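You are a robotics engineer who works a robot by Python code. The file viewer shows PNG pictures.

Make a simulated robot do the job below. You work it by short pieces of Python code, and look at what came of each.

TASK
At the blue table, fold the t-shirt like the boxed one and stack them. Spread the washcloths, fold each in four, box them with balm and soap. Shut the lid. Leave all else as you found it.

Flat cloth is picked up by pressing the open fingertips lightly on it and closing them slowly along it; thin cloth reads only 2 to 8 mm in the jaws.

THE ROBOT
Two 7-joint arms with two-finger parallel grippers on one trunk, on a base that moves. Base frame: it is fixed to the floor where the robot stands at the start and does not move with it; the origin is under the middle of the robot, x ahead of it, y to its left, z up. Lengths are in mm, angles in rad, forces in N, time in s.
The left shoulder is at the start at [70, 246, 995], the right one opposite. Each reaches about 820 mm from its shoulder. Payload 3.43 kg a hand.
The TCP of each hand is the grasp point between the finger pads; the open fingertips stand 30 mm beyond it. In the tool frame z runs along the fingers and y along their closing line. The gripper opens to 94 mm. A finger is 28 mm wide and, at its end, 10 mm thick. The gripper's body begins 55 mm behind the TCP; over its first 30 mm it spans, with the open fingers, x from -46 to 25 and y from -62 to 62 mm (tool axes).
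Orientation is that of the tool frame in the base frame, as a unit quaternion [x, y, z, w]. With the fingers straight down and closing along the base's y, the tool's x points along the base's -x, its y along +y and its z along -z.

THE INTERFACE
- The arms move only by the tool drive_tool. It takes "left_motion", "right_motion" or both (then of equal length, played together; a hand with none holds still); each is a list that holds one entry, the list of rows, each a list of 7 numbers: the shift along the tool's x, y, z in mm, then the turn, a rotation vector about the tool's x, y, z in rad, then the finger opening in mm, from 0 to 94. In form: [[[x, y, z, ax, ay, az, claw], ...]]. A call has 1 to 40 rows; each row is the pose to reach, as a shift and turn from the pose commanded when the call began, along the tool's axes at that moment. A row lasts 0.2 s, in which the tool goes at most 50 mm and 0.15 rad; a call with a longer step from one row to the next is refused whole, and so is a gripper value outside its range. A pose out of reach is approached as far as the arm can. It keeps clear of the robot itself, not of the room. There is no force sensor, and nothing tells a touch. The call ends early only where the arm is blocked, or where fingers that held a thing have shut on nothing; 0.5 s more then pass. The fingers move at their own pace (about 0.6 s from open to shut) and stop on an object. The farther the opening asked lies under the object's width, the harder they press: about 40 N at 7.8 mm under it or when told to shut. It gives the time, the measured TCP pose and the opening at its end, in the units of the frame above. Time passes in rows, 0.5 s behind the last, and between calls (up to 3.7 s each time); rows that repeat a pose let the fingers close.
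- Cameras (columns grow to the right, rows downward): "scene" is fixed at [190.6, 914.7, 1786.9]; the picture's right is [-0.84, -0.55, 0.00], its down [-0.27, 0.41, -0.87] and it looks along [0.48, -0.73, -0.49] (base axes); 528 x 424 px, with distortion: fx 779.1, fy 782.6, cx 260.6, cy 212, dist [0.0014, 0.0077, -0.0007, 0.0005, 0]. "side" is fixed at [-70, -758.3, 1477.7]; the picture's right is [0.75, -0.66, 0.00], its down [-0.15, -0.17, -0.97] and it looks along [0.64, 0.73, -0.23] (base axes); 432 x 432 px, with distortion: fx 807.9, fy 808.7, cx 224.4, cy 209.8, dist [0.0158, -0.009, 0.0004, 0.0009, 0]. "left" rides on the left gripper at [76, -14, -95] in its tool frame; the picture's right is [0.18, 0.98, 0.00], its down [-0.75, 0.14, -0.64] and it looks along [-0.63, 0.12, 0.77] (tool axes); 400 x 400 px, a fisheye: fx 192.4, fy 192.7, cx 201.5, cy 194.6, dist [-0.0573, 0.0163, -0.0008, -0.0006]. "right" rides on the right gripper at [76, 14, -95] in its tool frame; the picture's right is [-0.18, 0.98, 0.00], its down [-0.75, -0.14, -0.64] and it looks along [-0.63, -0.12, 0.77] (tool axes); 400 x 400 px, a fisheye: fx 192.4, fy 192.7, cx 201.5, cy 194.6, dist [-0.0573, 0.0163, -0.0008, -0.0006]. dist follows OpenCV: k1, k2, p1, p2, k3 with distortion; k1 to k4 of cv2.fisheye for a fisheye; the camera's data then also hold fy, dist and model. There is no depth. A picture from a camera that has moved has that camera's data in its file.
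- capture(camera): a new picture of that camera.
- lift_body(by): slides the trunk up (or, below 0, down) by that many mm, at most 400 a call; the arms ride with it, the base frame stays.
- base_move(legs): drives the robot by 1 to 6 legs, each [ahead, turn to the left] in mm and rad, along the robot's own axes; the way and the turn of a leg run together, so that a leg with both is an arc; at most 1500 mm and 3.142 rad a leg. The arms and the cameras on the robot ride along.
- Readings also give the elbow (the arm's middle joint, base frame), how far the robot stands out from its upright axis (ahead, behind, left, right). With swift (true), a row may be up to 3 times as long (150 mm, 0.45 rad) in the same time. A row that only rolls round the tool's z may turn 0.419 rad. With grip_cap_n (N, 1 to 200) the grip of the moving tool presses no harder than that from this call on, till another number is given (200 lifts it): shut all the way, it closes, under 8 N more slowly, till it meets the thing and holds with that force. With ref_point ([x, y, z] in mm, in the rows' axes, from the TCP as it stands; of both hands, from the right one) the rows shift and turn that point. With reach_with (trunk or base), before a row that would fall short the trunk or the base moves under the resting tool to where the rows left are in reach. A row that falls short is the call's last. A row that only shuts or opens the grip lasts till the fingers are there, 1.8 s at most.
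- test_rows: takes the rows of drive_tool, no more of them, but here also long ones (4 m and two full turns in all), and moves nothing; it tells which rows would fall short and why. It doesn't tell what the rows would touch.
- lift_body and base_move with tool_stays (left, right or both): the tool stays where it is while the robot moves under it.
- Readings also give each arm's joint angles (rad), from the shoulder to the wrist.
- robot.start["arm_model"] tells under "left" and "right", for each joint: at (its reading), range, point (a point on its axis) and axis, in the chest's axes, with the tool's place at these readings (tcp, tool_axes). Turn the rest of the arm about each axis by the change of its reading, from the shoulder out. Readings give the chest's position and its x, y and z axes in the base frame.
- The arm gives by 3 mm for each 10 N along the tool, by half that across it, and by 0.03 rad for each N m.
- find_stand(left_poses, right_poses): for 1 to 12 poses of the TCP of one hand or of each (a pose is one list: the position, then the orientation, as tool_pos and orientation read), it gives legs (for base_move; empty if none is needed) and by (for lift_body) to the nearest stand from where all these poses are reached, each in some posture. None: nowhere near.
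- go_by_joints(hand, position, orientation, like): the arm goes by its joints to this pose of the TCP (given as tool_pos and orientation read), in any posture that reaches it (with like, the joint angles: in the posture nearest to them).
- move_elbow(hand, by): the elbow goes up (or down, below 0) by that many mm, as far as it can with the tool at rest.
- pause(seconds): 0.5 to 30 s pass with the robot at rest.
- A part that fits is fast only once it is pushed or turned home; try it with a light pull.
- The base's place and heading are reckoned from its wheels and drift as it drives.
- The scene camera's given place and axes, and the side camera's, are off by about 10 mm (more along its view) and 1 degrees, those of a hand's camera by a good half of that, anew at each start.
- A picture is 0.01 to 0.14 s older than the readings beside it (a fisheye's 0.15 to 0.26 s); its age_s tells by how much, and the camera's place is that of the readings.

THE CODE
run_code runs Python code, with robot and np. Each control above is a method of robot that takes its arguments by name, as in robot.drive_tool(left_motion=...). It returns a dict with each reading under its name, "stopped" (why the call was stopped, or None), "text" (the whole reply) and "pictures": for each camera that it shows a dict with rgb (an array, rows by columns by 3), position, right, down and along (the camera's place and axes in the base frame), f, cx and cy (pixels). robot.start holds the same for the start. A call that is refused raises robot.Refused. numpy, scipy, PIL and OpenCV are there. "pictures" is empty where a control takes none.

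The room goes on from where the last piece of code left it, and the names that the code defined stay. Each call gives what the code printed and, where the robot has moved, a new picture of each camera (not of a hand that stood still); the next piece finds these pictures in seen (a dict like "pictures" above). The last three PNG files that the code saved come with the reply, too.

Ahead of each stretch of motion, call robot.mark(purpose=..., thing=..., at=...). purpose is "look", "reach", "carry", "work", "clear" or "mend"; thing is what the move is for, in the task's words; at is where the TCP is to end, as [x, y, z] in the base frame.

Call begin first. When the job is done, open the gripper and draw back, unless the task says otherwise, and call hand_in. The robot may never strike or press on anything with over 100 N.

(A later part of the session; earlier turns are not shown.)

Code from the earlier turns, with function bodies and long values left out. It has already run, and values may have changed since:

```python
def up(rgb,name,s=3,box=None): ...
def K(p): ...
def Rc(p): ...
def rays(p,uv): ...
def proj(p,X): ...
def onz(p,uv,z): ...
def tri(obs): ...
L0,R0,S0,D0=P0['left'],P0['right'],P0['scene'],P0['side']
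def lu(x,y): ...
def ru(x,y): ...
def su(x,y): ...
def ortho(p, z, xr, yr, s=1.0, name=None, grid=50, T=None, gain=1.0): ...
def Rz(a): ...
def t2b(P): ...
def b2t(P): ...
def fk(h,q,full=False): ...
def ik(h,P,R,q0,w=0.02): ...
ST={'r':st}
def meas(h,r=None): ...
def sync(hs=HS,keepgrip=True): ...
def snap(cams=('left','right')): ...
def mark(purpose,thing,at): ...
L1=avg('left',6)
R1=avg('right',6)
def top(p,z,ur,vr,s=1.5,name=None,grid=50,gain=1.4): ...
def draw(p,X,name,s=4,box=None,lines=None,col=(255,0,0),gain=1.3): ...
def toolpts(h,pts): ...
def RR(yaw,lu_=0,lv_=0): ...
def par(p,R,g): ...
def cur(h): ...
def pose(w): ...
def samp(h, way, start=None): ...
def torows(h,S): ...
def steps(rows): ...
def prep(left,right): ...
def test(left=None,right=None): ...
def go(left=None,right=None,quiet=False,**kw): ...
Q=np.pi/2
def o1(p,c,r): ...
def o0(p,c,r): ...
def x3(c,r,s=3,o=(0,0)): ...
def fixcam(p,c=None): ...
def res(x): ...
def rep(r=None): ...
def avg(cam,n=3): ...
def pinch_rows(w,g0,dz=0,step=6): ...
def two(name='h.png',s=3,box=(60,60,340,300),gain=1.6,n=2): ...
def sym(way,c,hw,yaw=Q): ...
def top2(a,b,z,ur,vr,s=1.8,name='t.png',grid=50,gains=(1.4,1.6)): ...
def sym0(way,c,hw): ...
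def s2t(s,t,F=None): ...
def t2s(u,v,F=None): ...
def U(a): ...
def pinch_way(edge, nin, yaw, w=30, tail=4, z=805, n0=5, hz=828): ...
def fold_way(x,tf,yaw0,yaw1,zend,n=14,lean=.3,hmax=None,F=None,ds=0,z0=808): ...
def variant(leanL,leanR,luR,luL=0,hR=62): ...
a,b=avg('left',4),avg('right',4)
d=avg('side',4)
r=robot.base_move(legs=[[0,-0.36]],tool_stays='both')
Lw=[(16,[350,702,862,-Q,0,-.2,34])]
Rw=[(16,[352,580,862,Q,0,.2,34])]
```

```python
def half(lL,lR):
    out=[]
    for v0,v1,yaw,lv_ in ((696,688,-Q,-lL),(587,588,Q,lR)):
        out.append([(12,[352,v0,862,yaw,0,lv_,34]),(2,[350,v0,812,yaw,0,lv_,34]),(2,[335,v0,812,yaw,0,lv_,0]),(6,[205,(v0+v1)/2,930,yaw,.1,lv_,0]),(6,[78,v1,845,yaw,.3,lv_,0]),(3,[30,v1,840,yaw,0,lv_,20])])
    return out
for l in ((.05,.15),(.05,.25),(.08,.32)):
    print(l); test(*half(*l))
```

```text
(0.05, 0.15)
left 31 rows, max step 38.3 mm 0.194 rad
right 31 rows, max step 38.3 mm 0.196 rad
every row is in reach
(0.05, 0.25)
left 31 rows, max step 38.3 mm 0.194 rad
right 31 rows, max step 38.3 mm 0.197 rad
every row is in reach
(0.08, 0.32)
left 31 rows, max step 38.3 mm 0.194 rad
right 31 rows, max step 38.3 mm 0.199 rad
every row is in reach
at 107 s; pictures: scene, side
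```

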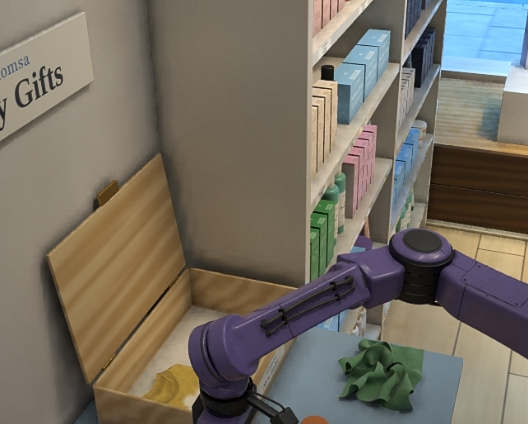

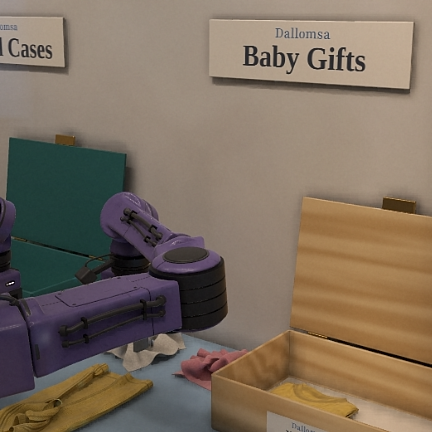

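```python
go([(16,[350,695,855,-Q,0,-.05,34])],[(16,[352,586,855,Q,0,.17,34])])
a,b=avg('left',4),avg('right',4); top2(a,b,814,(180,420),(520,760),3.6,grid=25)
```

```text
t 111.0 stopped None base [116.3, 264.3, 0.22] chest z 1123.7
  left tip [350.  695.2 855. ] err [0.  0.1 0. ] rerr 0.005 g 32.4 q [1.47, 0.32, 1.58, 1.08, -1.06, -1.78, -0.28]
  right tip [352.5 586.2 855. ] err [ 0.4  0.2 -0. ] rerr 0.003 g 32.4 q [1.33, 0.15, 1.84, 0.95, -1.21, -1.81, -0.25]
at 111 s; pictures: scene, right, left, side, t.png
```

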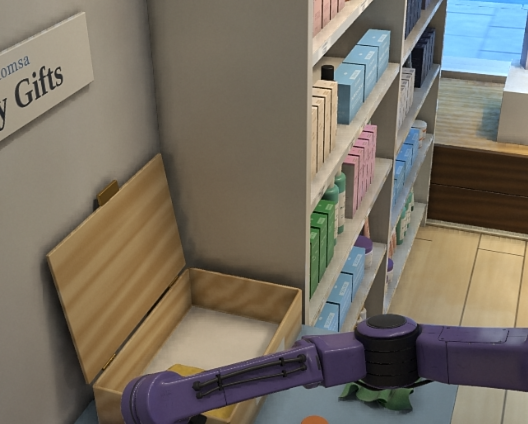

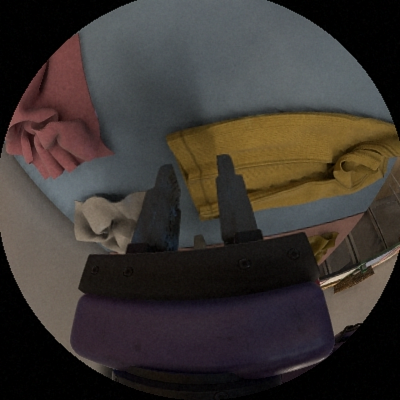

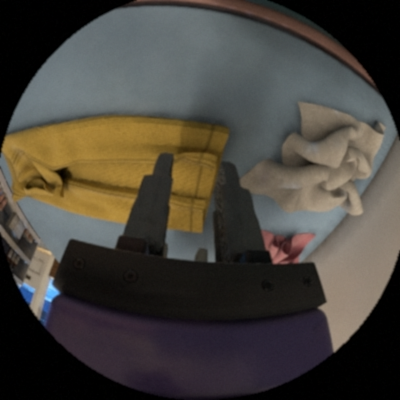

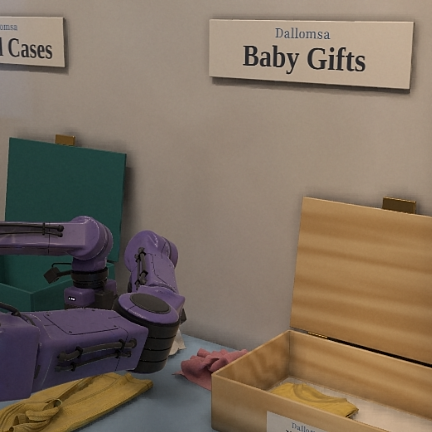

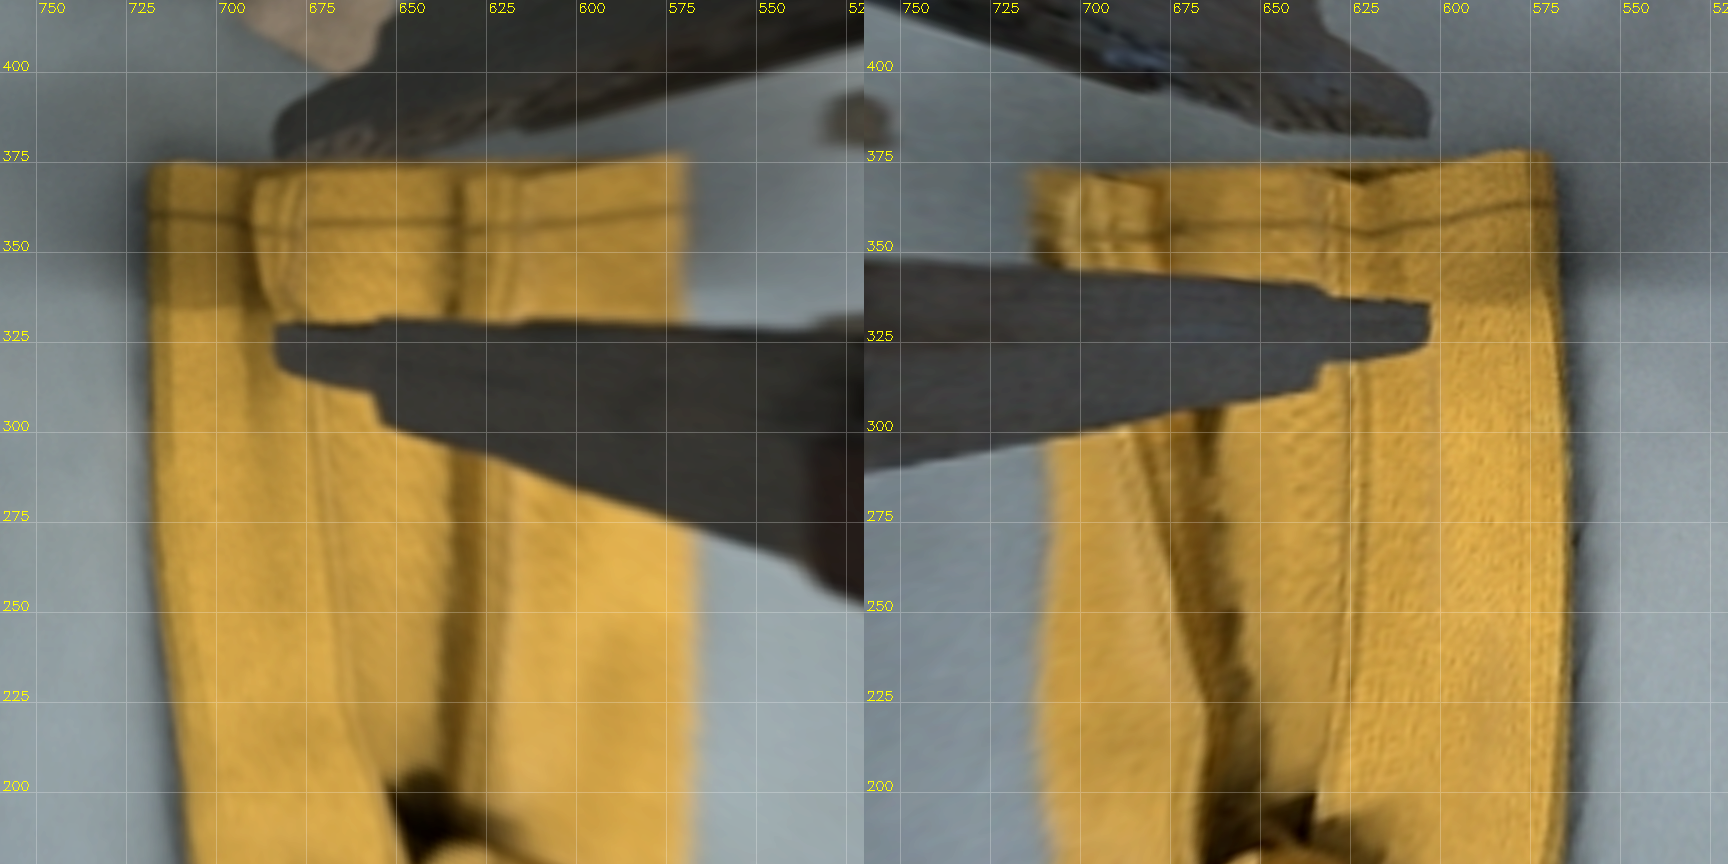

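```python
def hemgrip(ue,v,yaw,lv_,dz):
    w=42; c0=ue+2-w/2; c1=ue+2-w+6
    d=[(2,[c0,v,835,yaw,-.1,lv_,w]),(3,[c0,v,805+dz,yaw,-.13,lv_,w])]
    cl=np.array([[c0+(c1-c0)*min(k/5,1),v,805+dz+min(k/5,1)+.02*k,yaw,-.13-.09*min(k/5,1),lv_,max(w*(1-k/7),0)] for k in range(1,10)])
    return d,cl
Ld,Lc=hemgrip(375,699,-Q,-.05,.6); Rd,Rc_=hemgrip(378,586,Q,.17,2)
A=np.vstack([samp('left',Ld),Lc]); B=np.vstack([samp('right',Rd),Rc_])
mark('reach','t-shirt',[345,699,832])
test(A,B); go(A,B); a,b=two()
```

```text
left 14 rows, max step 13.5 mm 0.054 rad
right 14 rows, max step 13.4 mm 0.054 rad
every row is in reach
t 119.4 stopped None base [116.3, 264.3, 0.22] chest z 1123.7
  left tip [341.3 699.5 808.2] err [0.3 0.4 1.5] rerr 0.004 g 7.2 q [1.4, 0.13, 1.56, 0.66, -0.88, -1.92, -0.42]
  right tip [344.1 586.3 809.6] err [-0.1  0.3  1.5] rerr 0.006 g 6.9 q [1.34, -0.14, 1.85, 0.34, -1.08, -1.91, -0.5]
at 119 s; pictures: scene, right, left, side, h.png
```

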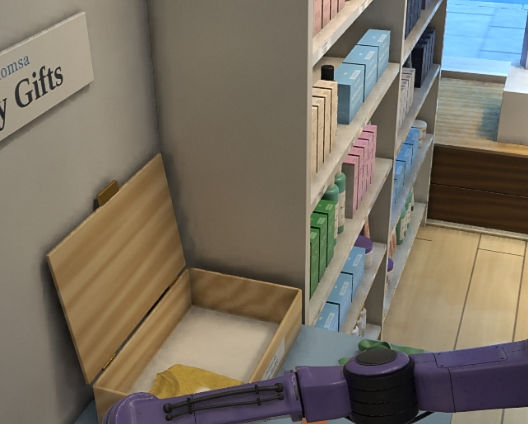

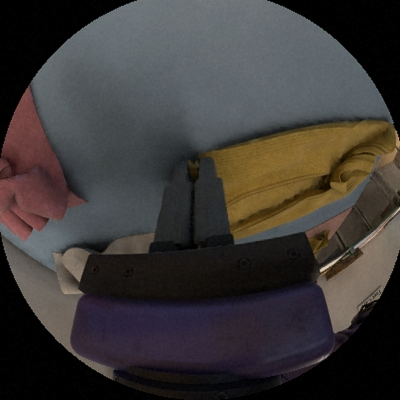

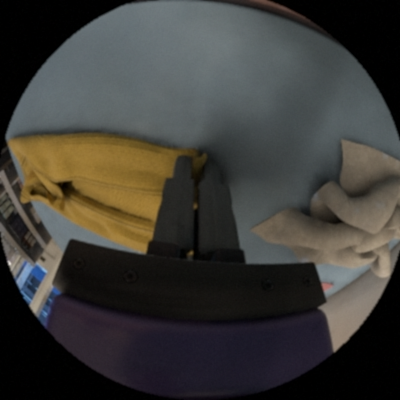

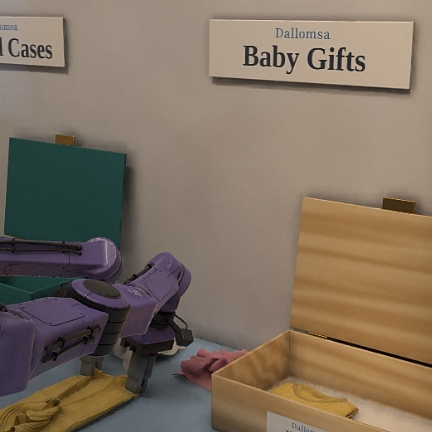

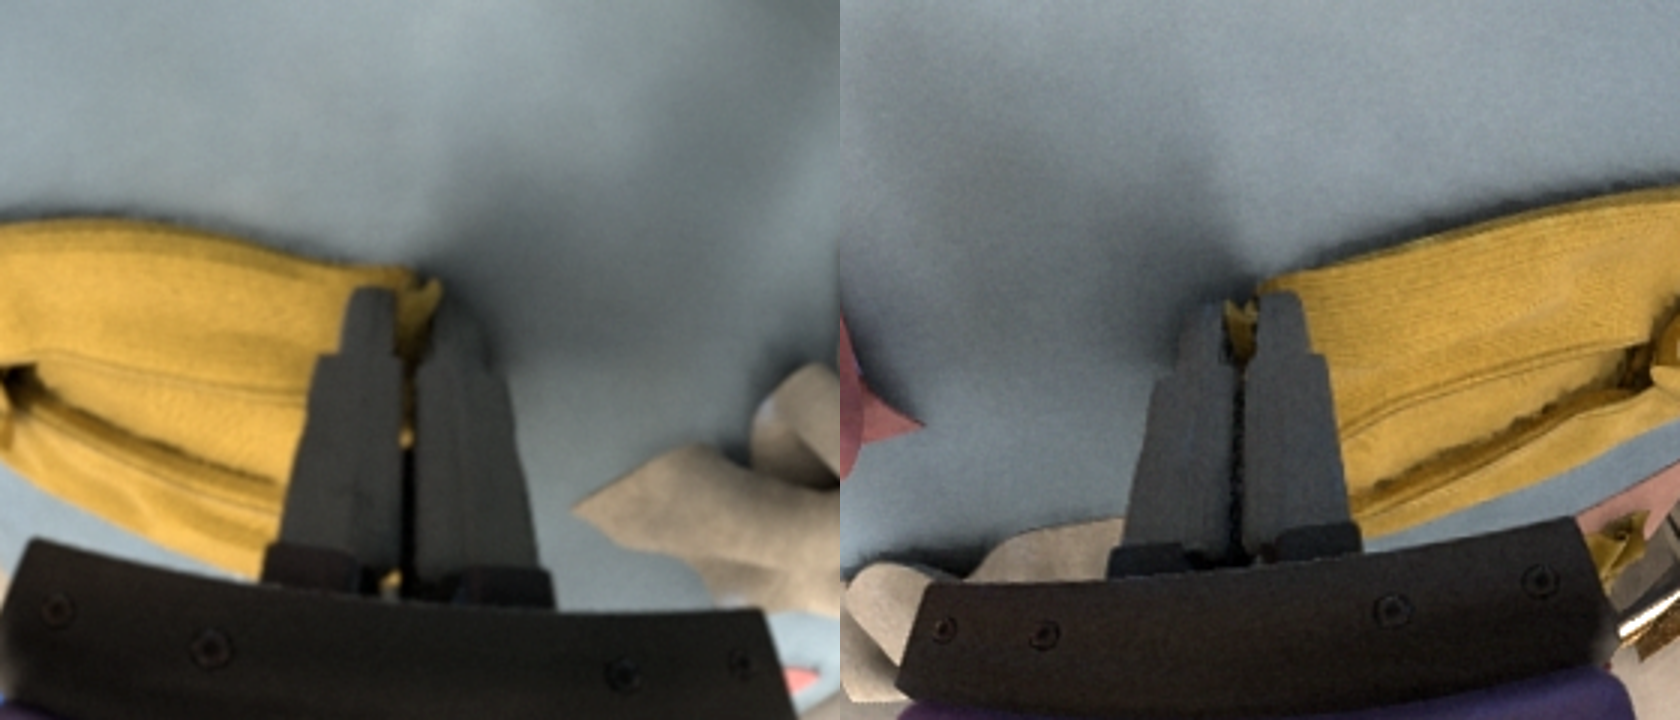

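```python
def arc(h,end,hmax,n=18):
    w0=cur(h); w1=np.array(end,float); out=[]
    for k in range(1,n+1):
        f=k/n; f=f*f*(3-2*f)*.6+.4*f; a=np.pi*f; g=(1-np.cos(a))/2
        w=w0+(w1-w0)*f; w[:2]=w0[:2]+(w1[:2]-w0[:2])*g; w[2]=w0[2]+(w1[2]-w0[2])*g+hmax*np.sin(a); out.append(w)
    return np.array(out)
A=arc('left',[78,693,846,-Q,.3,-.05,0],112); B=arc('right',[78,580,846,Q,.3,.17,0],112)
mark('work','t-shirt',[71,693,870])
test(A,B); go(A,B)
a,b=two(box=(0,0,400,300),s=2.2); top2(a,b,815,(-10,300),(500,780),3,grid=25)
```

```text
left 18 rows, max step 31.3 mm 0.037 rad
right 18 rows, max step 31.6 mm 0.037 rad
every row is in reach
t 123.6 stopped None base [116.3, 264.3, 0.22] chest z 1124.6
  left tip [ 77.9 693.3 846.2] err [-0.   0.4  0.2] rerr 0.004 g 6.5 q [1.48, 0.81, 1.36, 2.47, -1.6, -1.73, 0.67]
  right tip [ 77.6 579.9 846.1] err [-0.3 -0.1  0.2] rerr 0.005 g 4.2 q [1.18, 0.62, 1.61, 2.37, -1.66, -1.87, 0.74]
at 124 s; pictures: scene, right, left, side, h.png, t.png
```

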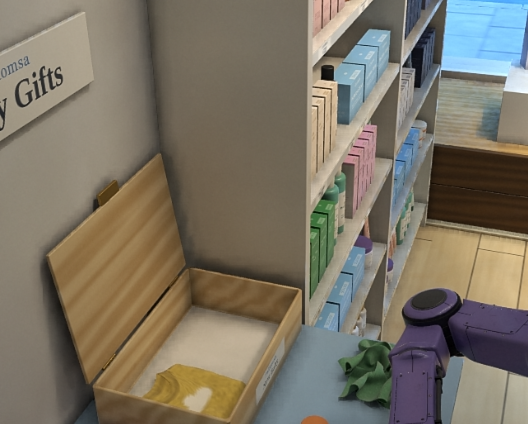

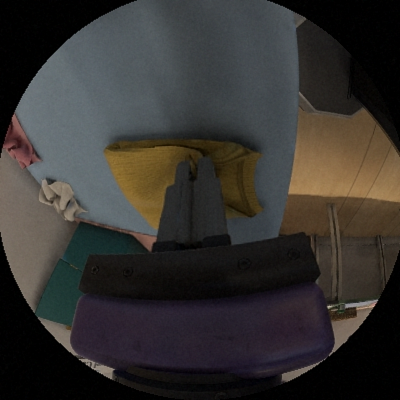

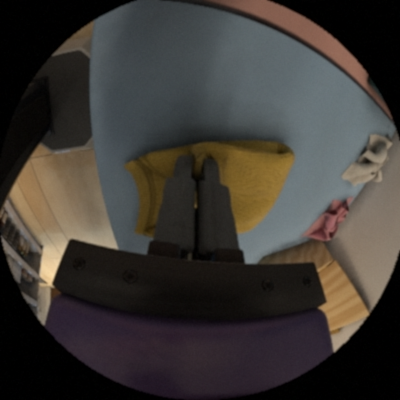

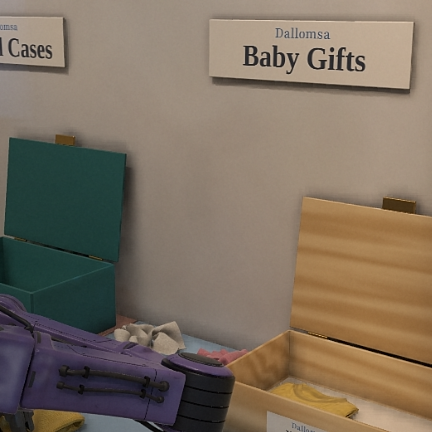

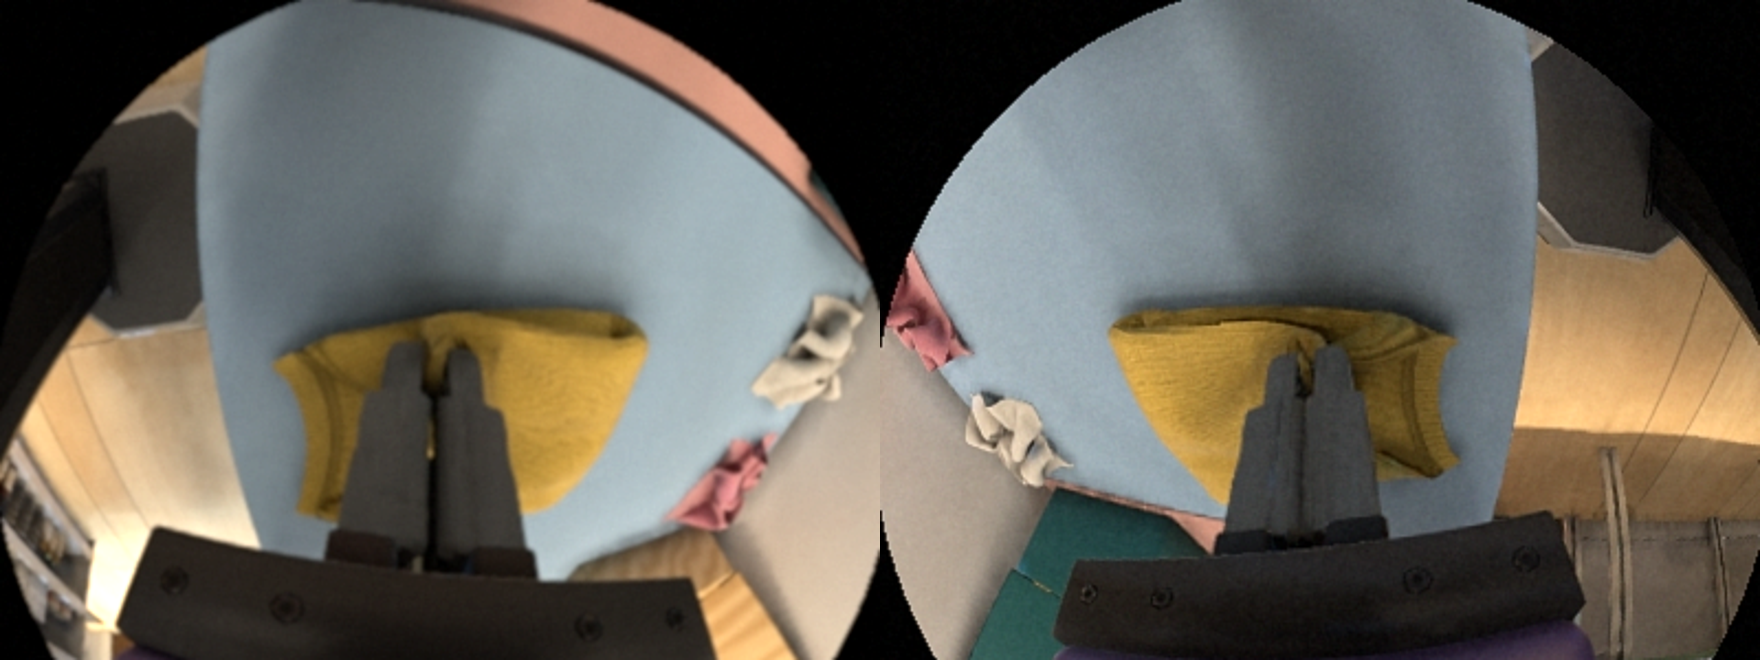

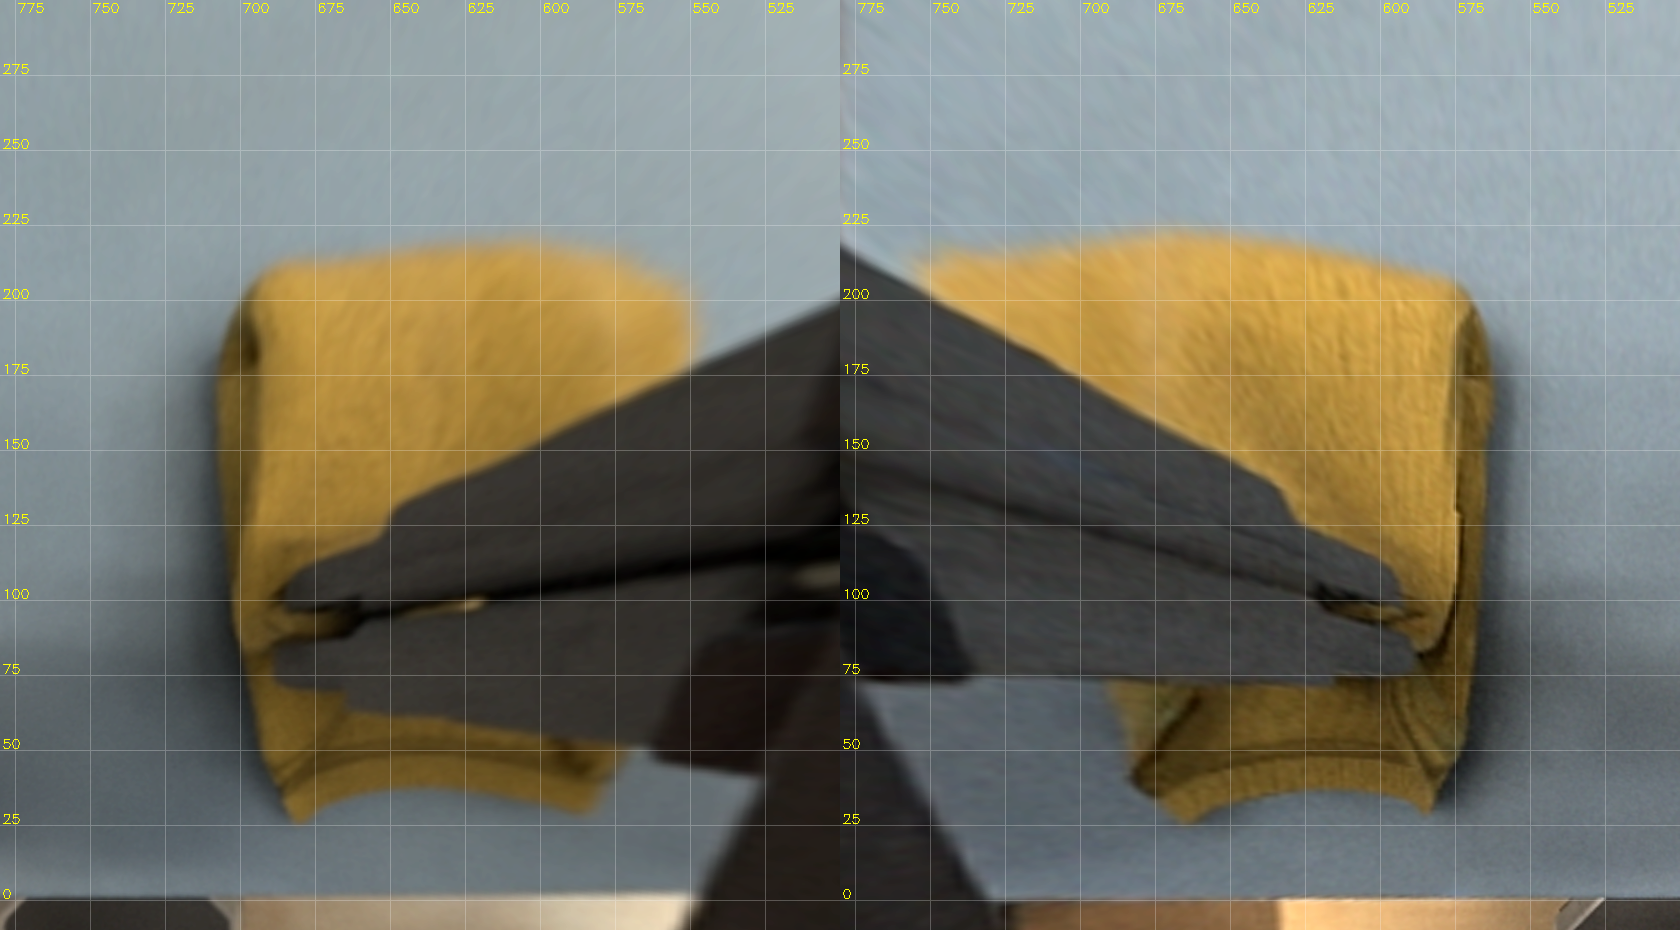

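```python
Lw=[(2,[72,693,839,-Q,.15,-.05,22]),(6,[30,693,832,-Q,-.05,-.05,24]),(3,[28,700,875,-Q,-.1,-.05,28]),(7,[110,830,985,-Q,0,-.15,40])]
Rw=[(2,[72,580,840,Q,.15,.17,22]),(6,[30,580,833.5,Q,-.05,.17,24]),(3,[28,580,878,Q,-.1,.15,28]),(7,[180,625,900,Q,-.2,0,56])]
mark('clear','t-shirt',[185,625,925])
test(Lw,Rw); go(Lw,Rw)
a,b=avg('left',4),avg('right',4); two(box=(0,0,400,300),s=2.2); top2(a,b,830,(-10,300),(500,780),3,grid=25)
```

```text
left 18 rows, max step 37.7 mm 0.087 rad
right 18 rows, max step 34.5 mm 0.087 rad
every row is in reach
t 127.8 stopped None base [116.3, 264.3, 0.22] chest z 1124.9
  left tip [109.9 829.9 985.7] err [-0.1 -0.1  0.7] rerr 0.003 g 39.6 q [1.75, 1.32, 1.63, 2.28, -0.66, -1.95, 0.04]
  right tip [180.3 624.9 900.2] err [ 0.5 -0.2  0.2] rerr 0.006 g 54.4 q [1.44, 0.23, 1.69, 1.5, -0.79, -2.11, 0.44]
at 128 s; pictures: scene, right, left, side, h.png, t.png
```

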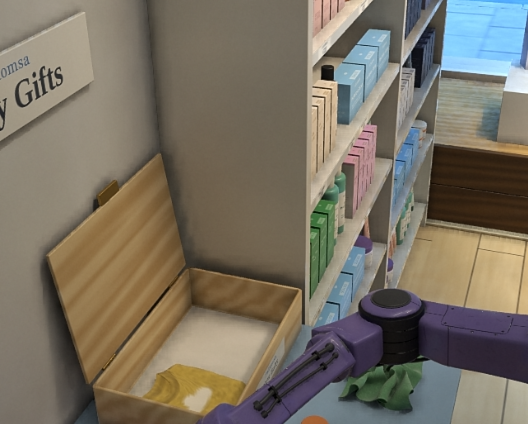

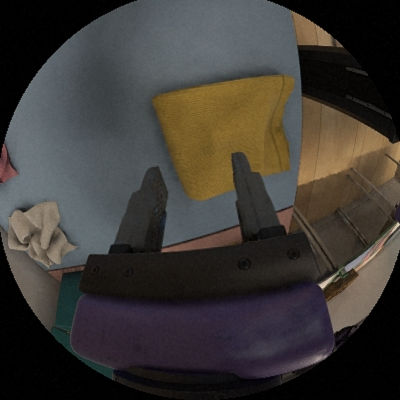

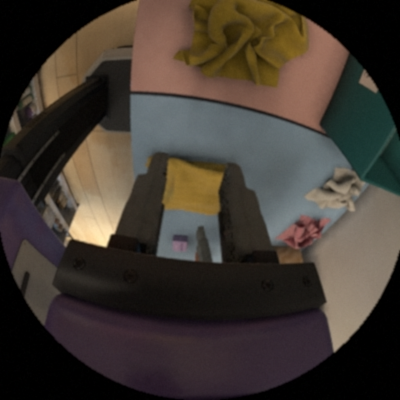

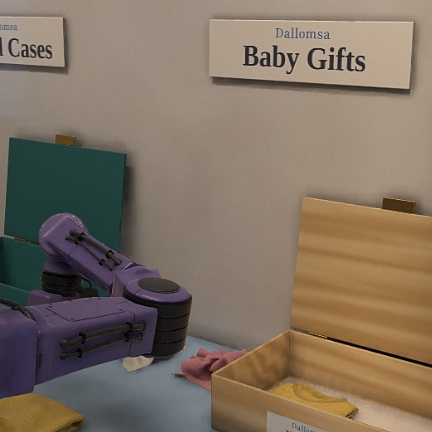

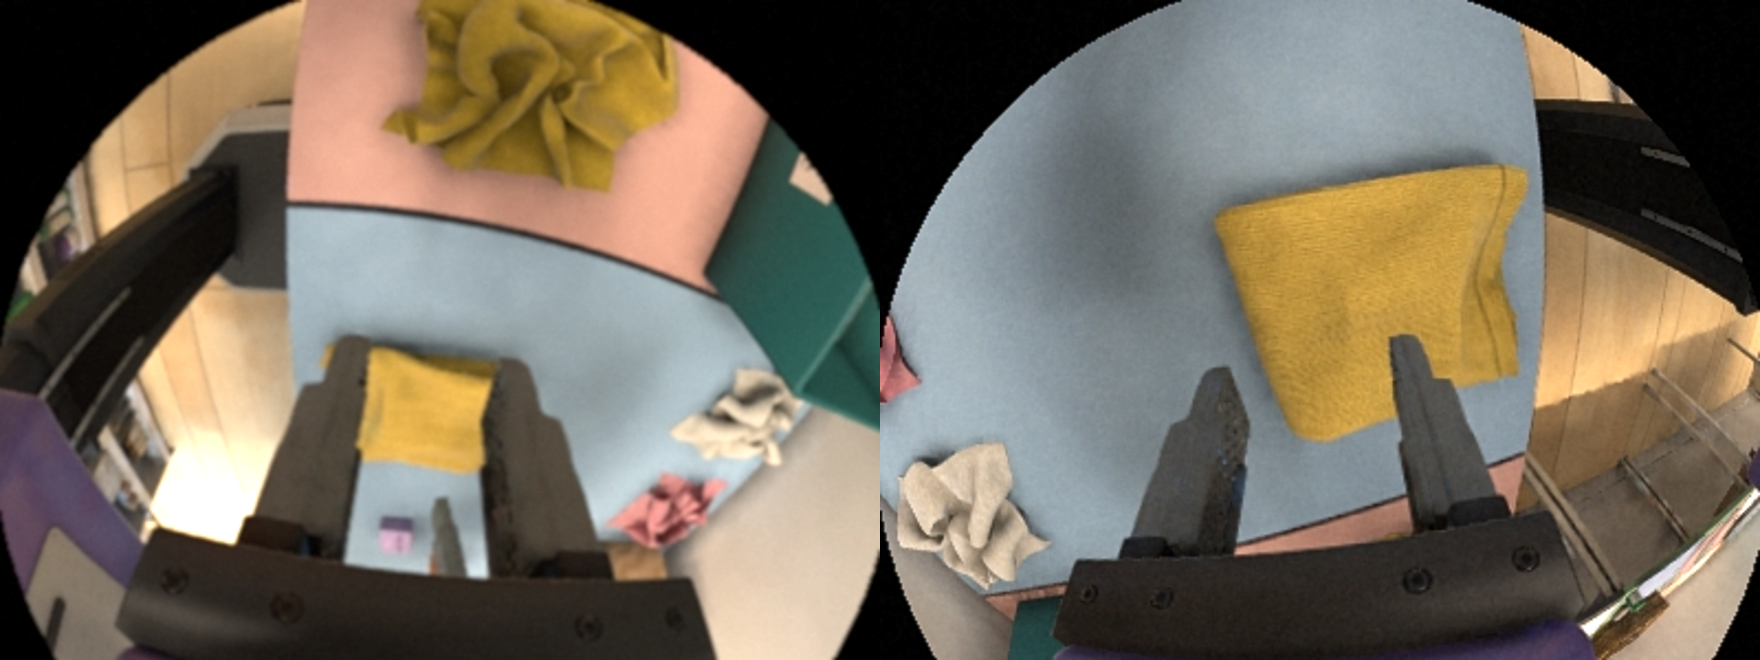

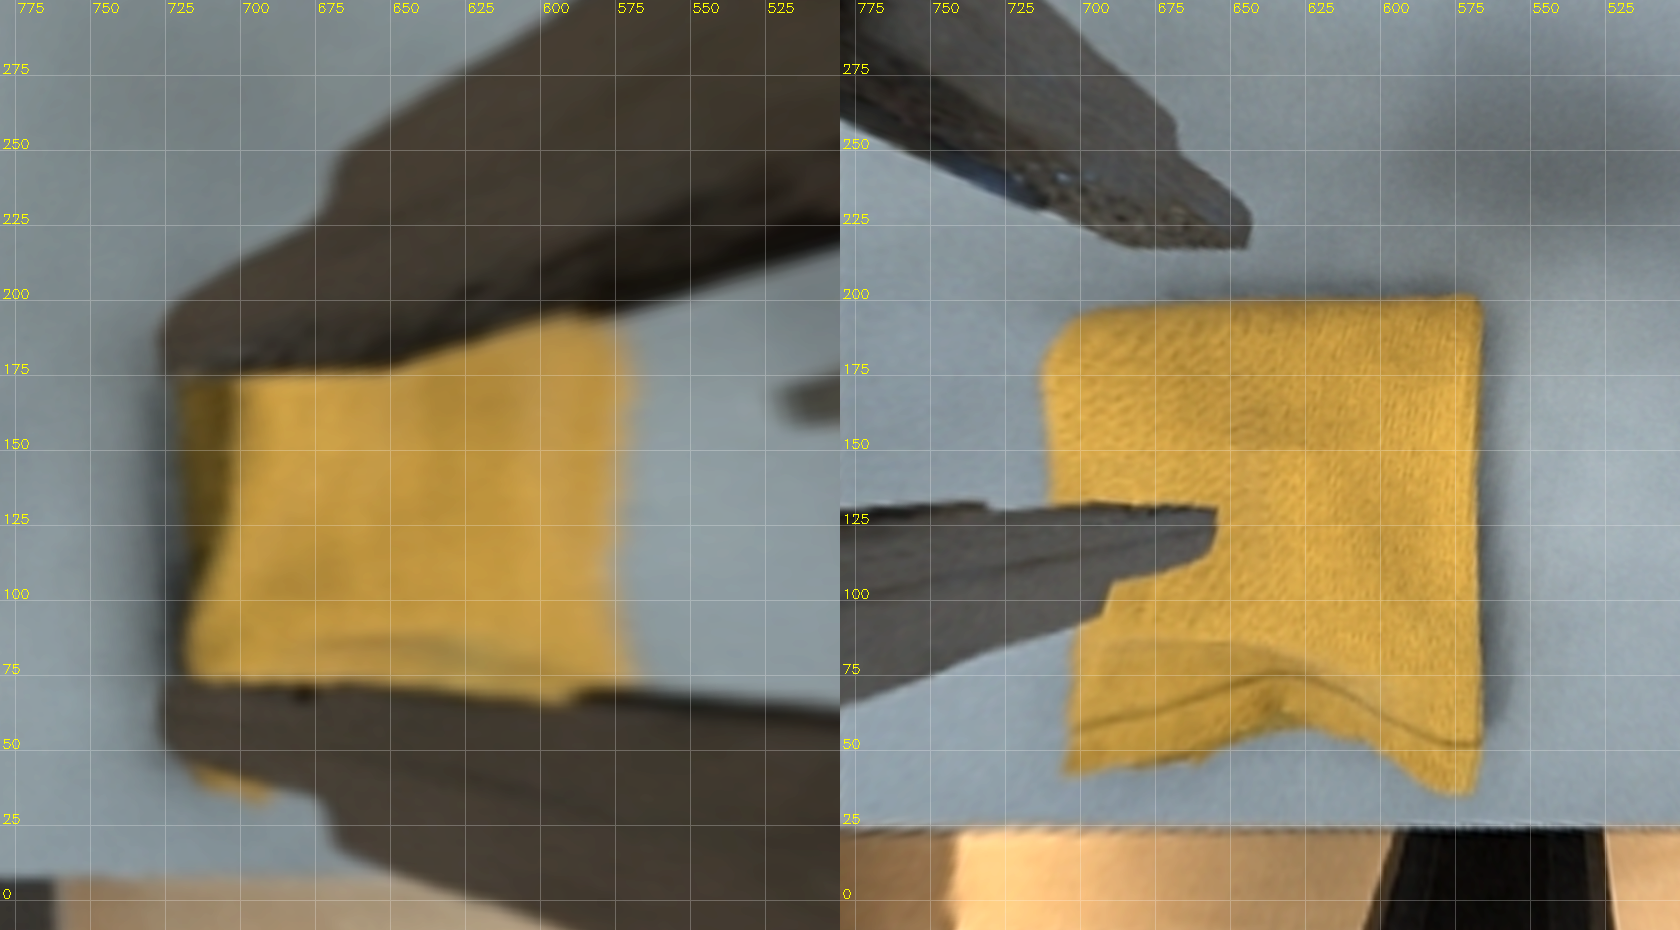

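```python
def oold(p,c,r):
    P=np.array([680-r/1.4,950-c/1.4,803.]); return proj(p,P@Rz(.229).T+np.array([508,-270,0]))[0]
L1f,R1f,L0f,R0f=fixcam(L1),fixcam(R1),fixcam(L0),fixcam(R0)
def T3(obs):
    X,e=tri(obs); return b2t(X),e
print('neckR',T3([(R1f,oold(R1,1003,190)),(L1f,oold(L1,1031,188)),(L0f,o0(L0,862,193))]))
print('cloud',T3([(R1f,oold(R1,934,330)),(L1f,oold(L1,972,328)),(L0f,o0(L0,835,325))]))
print('shoulderR',T3([(R1f,oold(R1,1046,224)),(L1f,oold(L1,1080,212)),(L0f,o0(L0,908,207))]))
print('box FL top',T3([(R1f,oold(R1,802,406)),(L1f,oold(L1,912,431)),(L0f,o0(L0,737,404))]))
print('box FL bot',T3([(R1f,oold(R1,786,497)),(L1f,oold(L1,800,492)),(L0f,o0(L0,742,495))]))
top(R1f,818,(300,620),(0,420),3,'r.png',25,1.2)
draw(R1f,None,'r2.png',7,(75,150,235,255),gain=1.4)
draw(L0f,None,'l.png',8,(95,160,215,270),gain=1.2)
```

```text
neckR (array([523.2, 246. , 822.6]), [1.9, 1.5, 1.8])
cloud (array([422.5, 292.8, 828.6]), [0.3, 0.5, 0.3])
shoulderR (array([505.6, 213. , 820.5]), [2.7, 1.0, 1.8])
box FL top (array([321.8, 392.4, 899.9]), [0.9, 1.3, 0.9])
box FL bot (array([321.1, 391.1, 807.3]), [1.7, 0.3, 1.4])
at 128 s; pictures: r.png, r2.png, l.png
```

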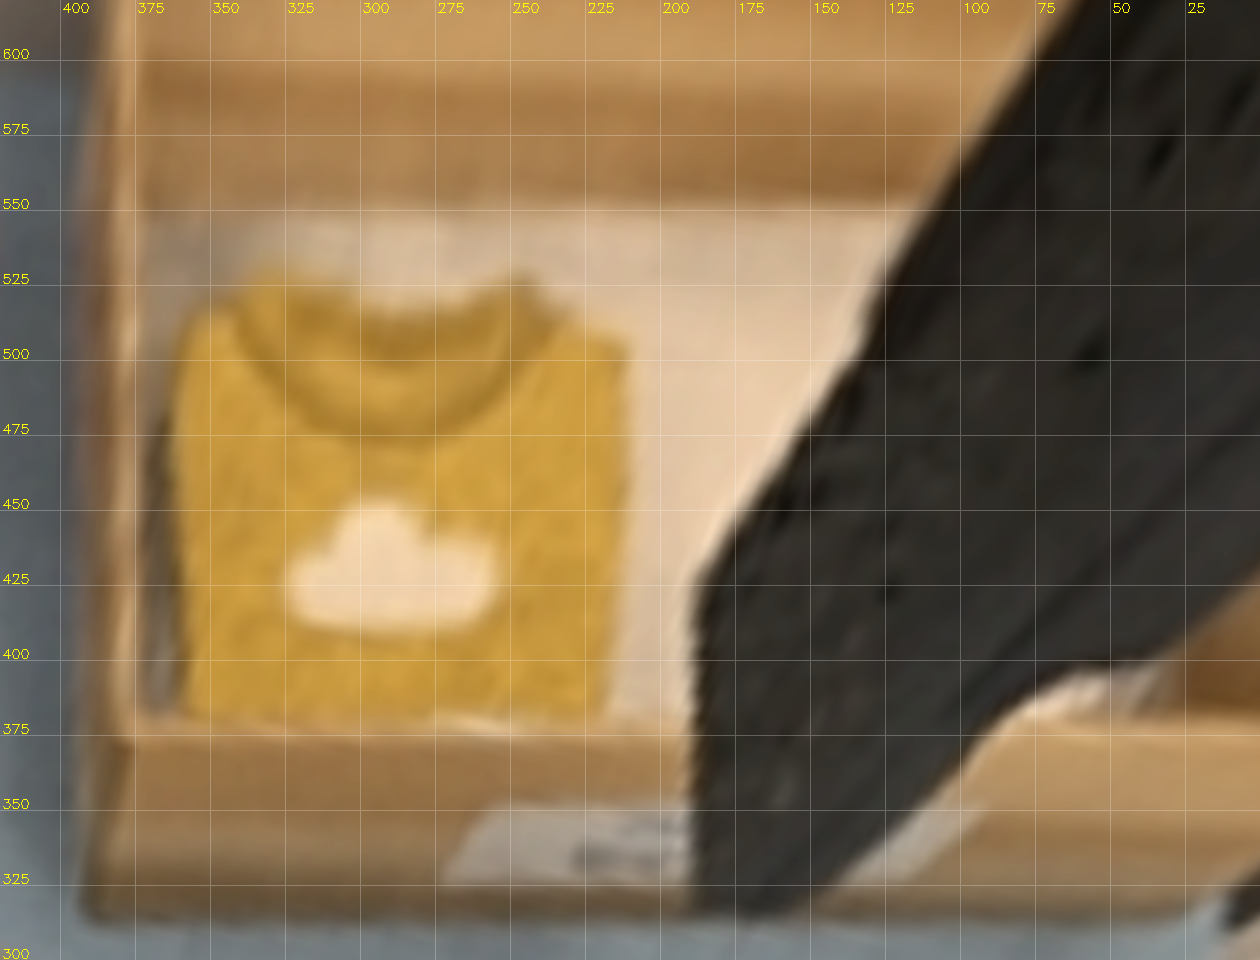

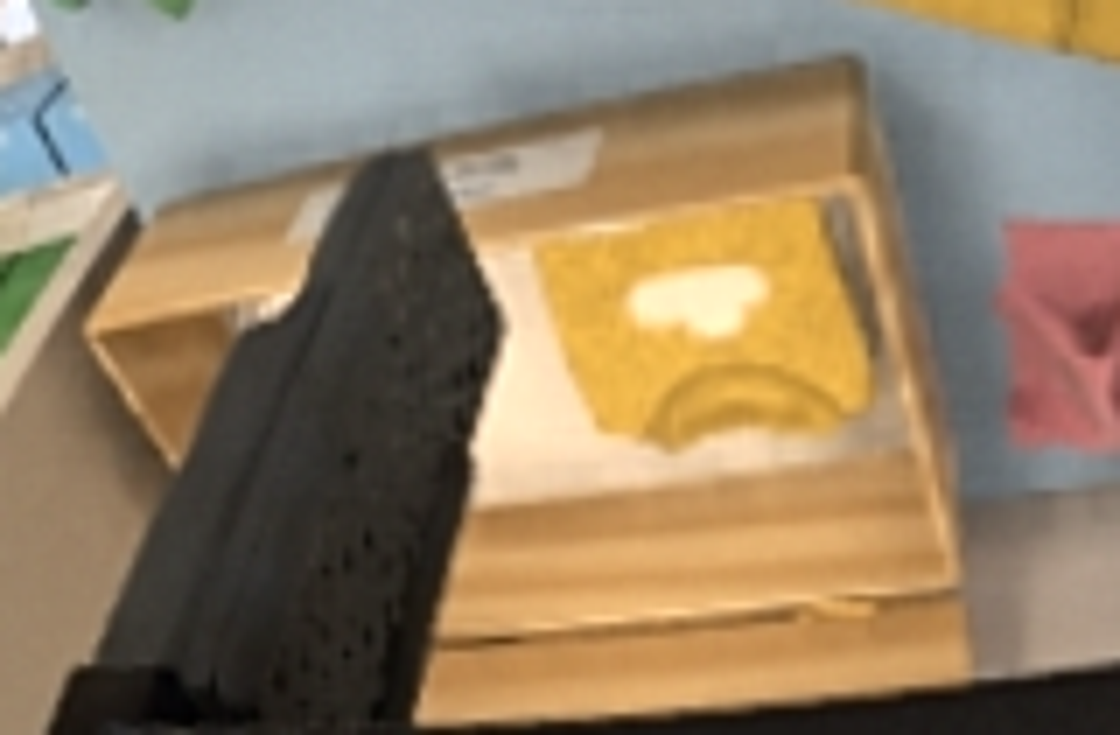

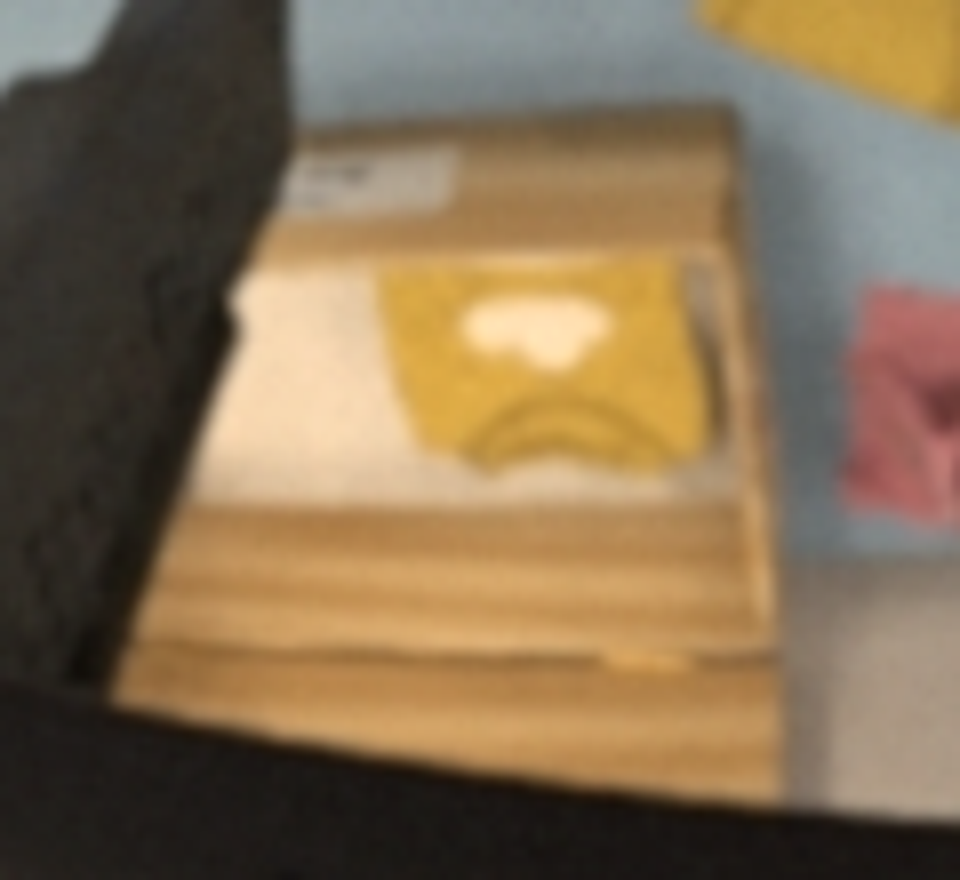

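```python
w=54; c0=204-w/2*np.cos(.25); c1=204-w+11
Rd=[(3,[c0+4,636,850,Q,-.25,0,w]),(4,[c0,636,810,Q,-.25,0,w])]
cl=np.array([[c0+(c1-c0)*min(k/5,1),636,810+2*min(k/5,1)+.02*k,Q,-.25,0,max(w*(1-k/8),0)] for k in range(1,11)])
mark('reach','t-shirt',[168,636,836])
go(None,np.vstack([samp('right',Rd),cl])); a,b=two(box=(0,0,400,300),s=2.2)
```

```text
t 132.1 stopped None base [116.3, 264.3, 0.22] chest z 1124.9
  left tip [109.4 830.3 985.7] err [-0.5  0.2  0.7] rerr 0.005 g 39.6 q [1.75, 1.32, 1.63, 2.28, -0.67, -1.95, 0.04]
  right tip [161.2 636.3 814.4] err [0.2 0.4 2.2] rerr 0.003 g 8.7 q [1.26, 0.19, 1.65, 1.44, -0.98, -2.0, 0.35]
at 132 s; pictures: scene, right, side, h.png
```

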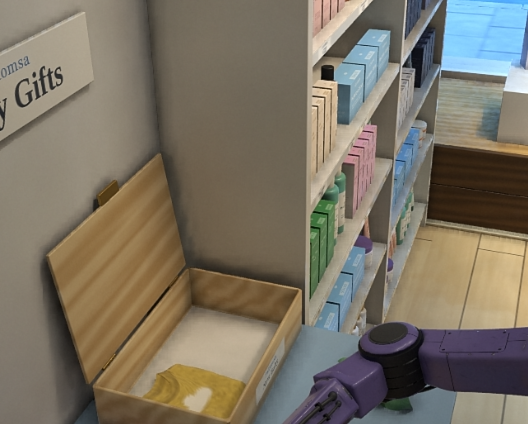

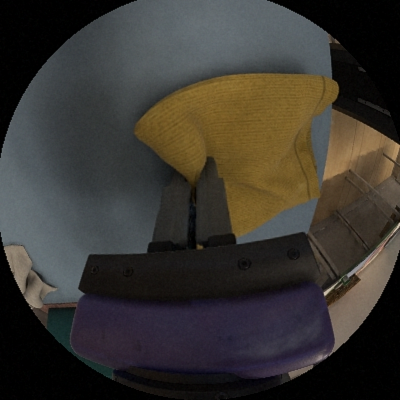

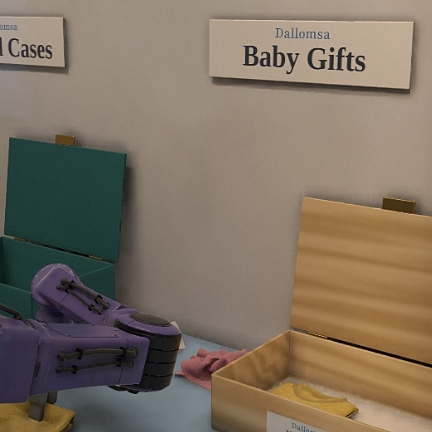

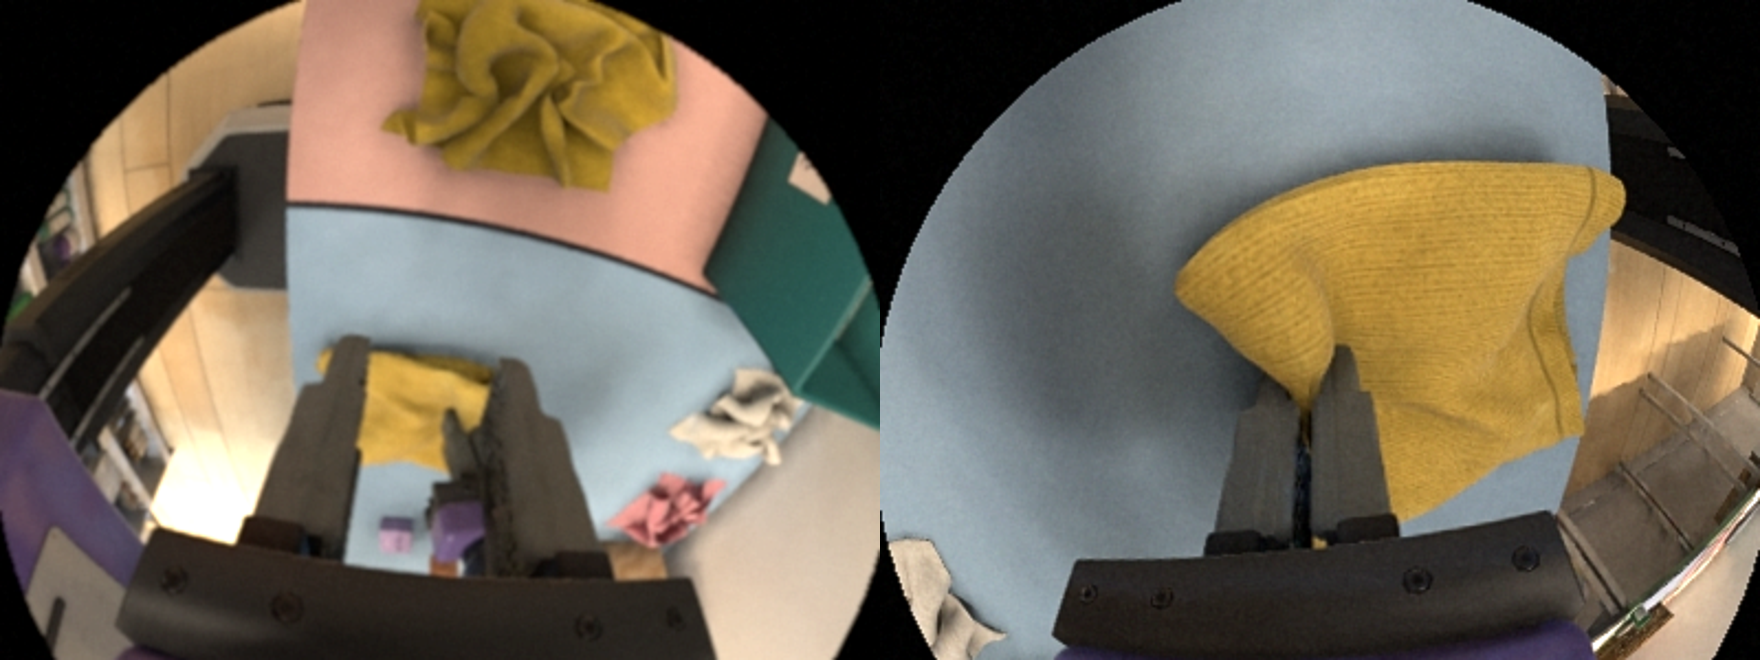

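```python
mark('carry','t-shirt',[170,600,1112])
go(None,[(3,[155,636,860,Q,-.2,0,0]),(5,[120,634,970,Q,-.05,0,0]),(6,[170,600,1088,Q,.1,0,0])])
a,b=two(box=(0,0,400,300),s=2.2); d=avg('side',4); draw(d,None,'d.png',3.5,(0,150,300,432),gain=1.5)
```

```text
t 135.3 stopped None base [116.3, 264.3, 0.22] chest z 1123.2
  left tip [110.1 830.5 985.4] err [0.2 0.4 0.4] rerr 0.003 g 39.6 q [1.75, 1.32, 1.63, 2.28, -0.66, -1.95, 0.05]
  right tip [ 170.   600.6 1087.9] err [ 0.1  0.5 -0.1] rerr 0.006 g 8.4 q [1.88, 0.34, 1.76, 1.7, -0.53, -2.25, 0.64]
at 136 s; pictures: scene, right, side, h.png, d.png
```

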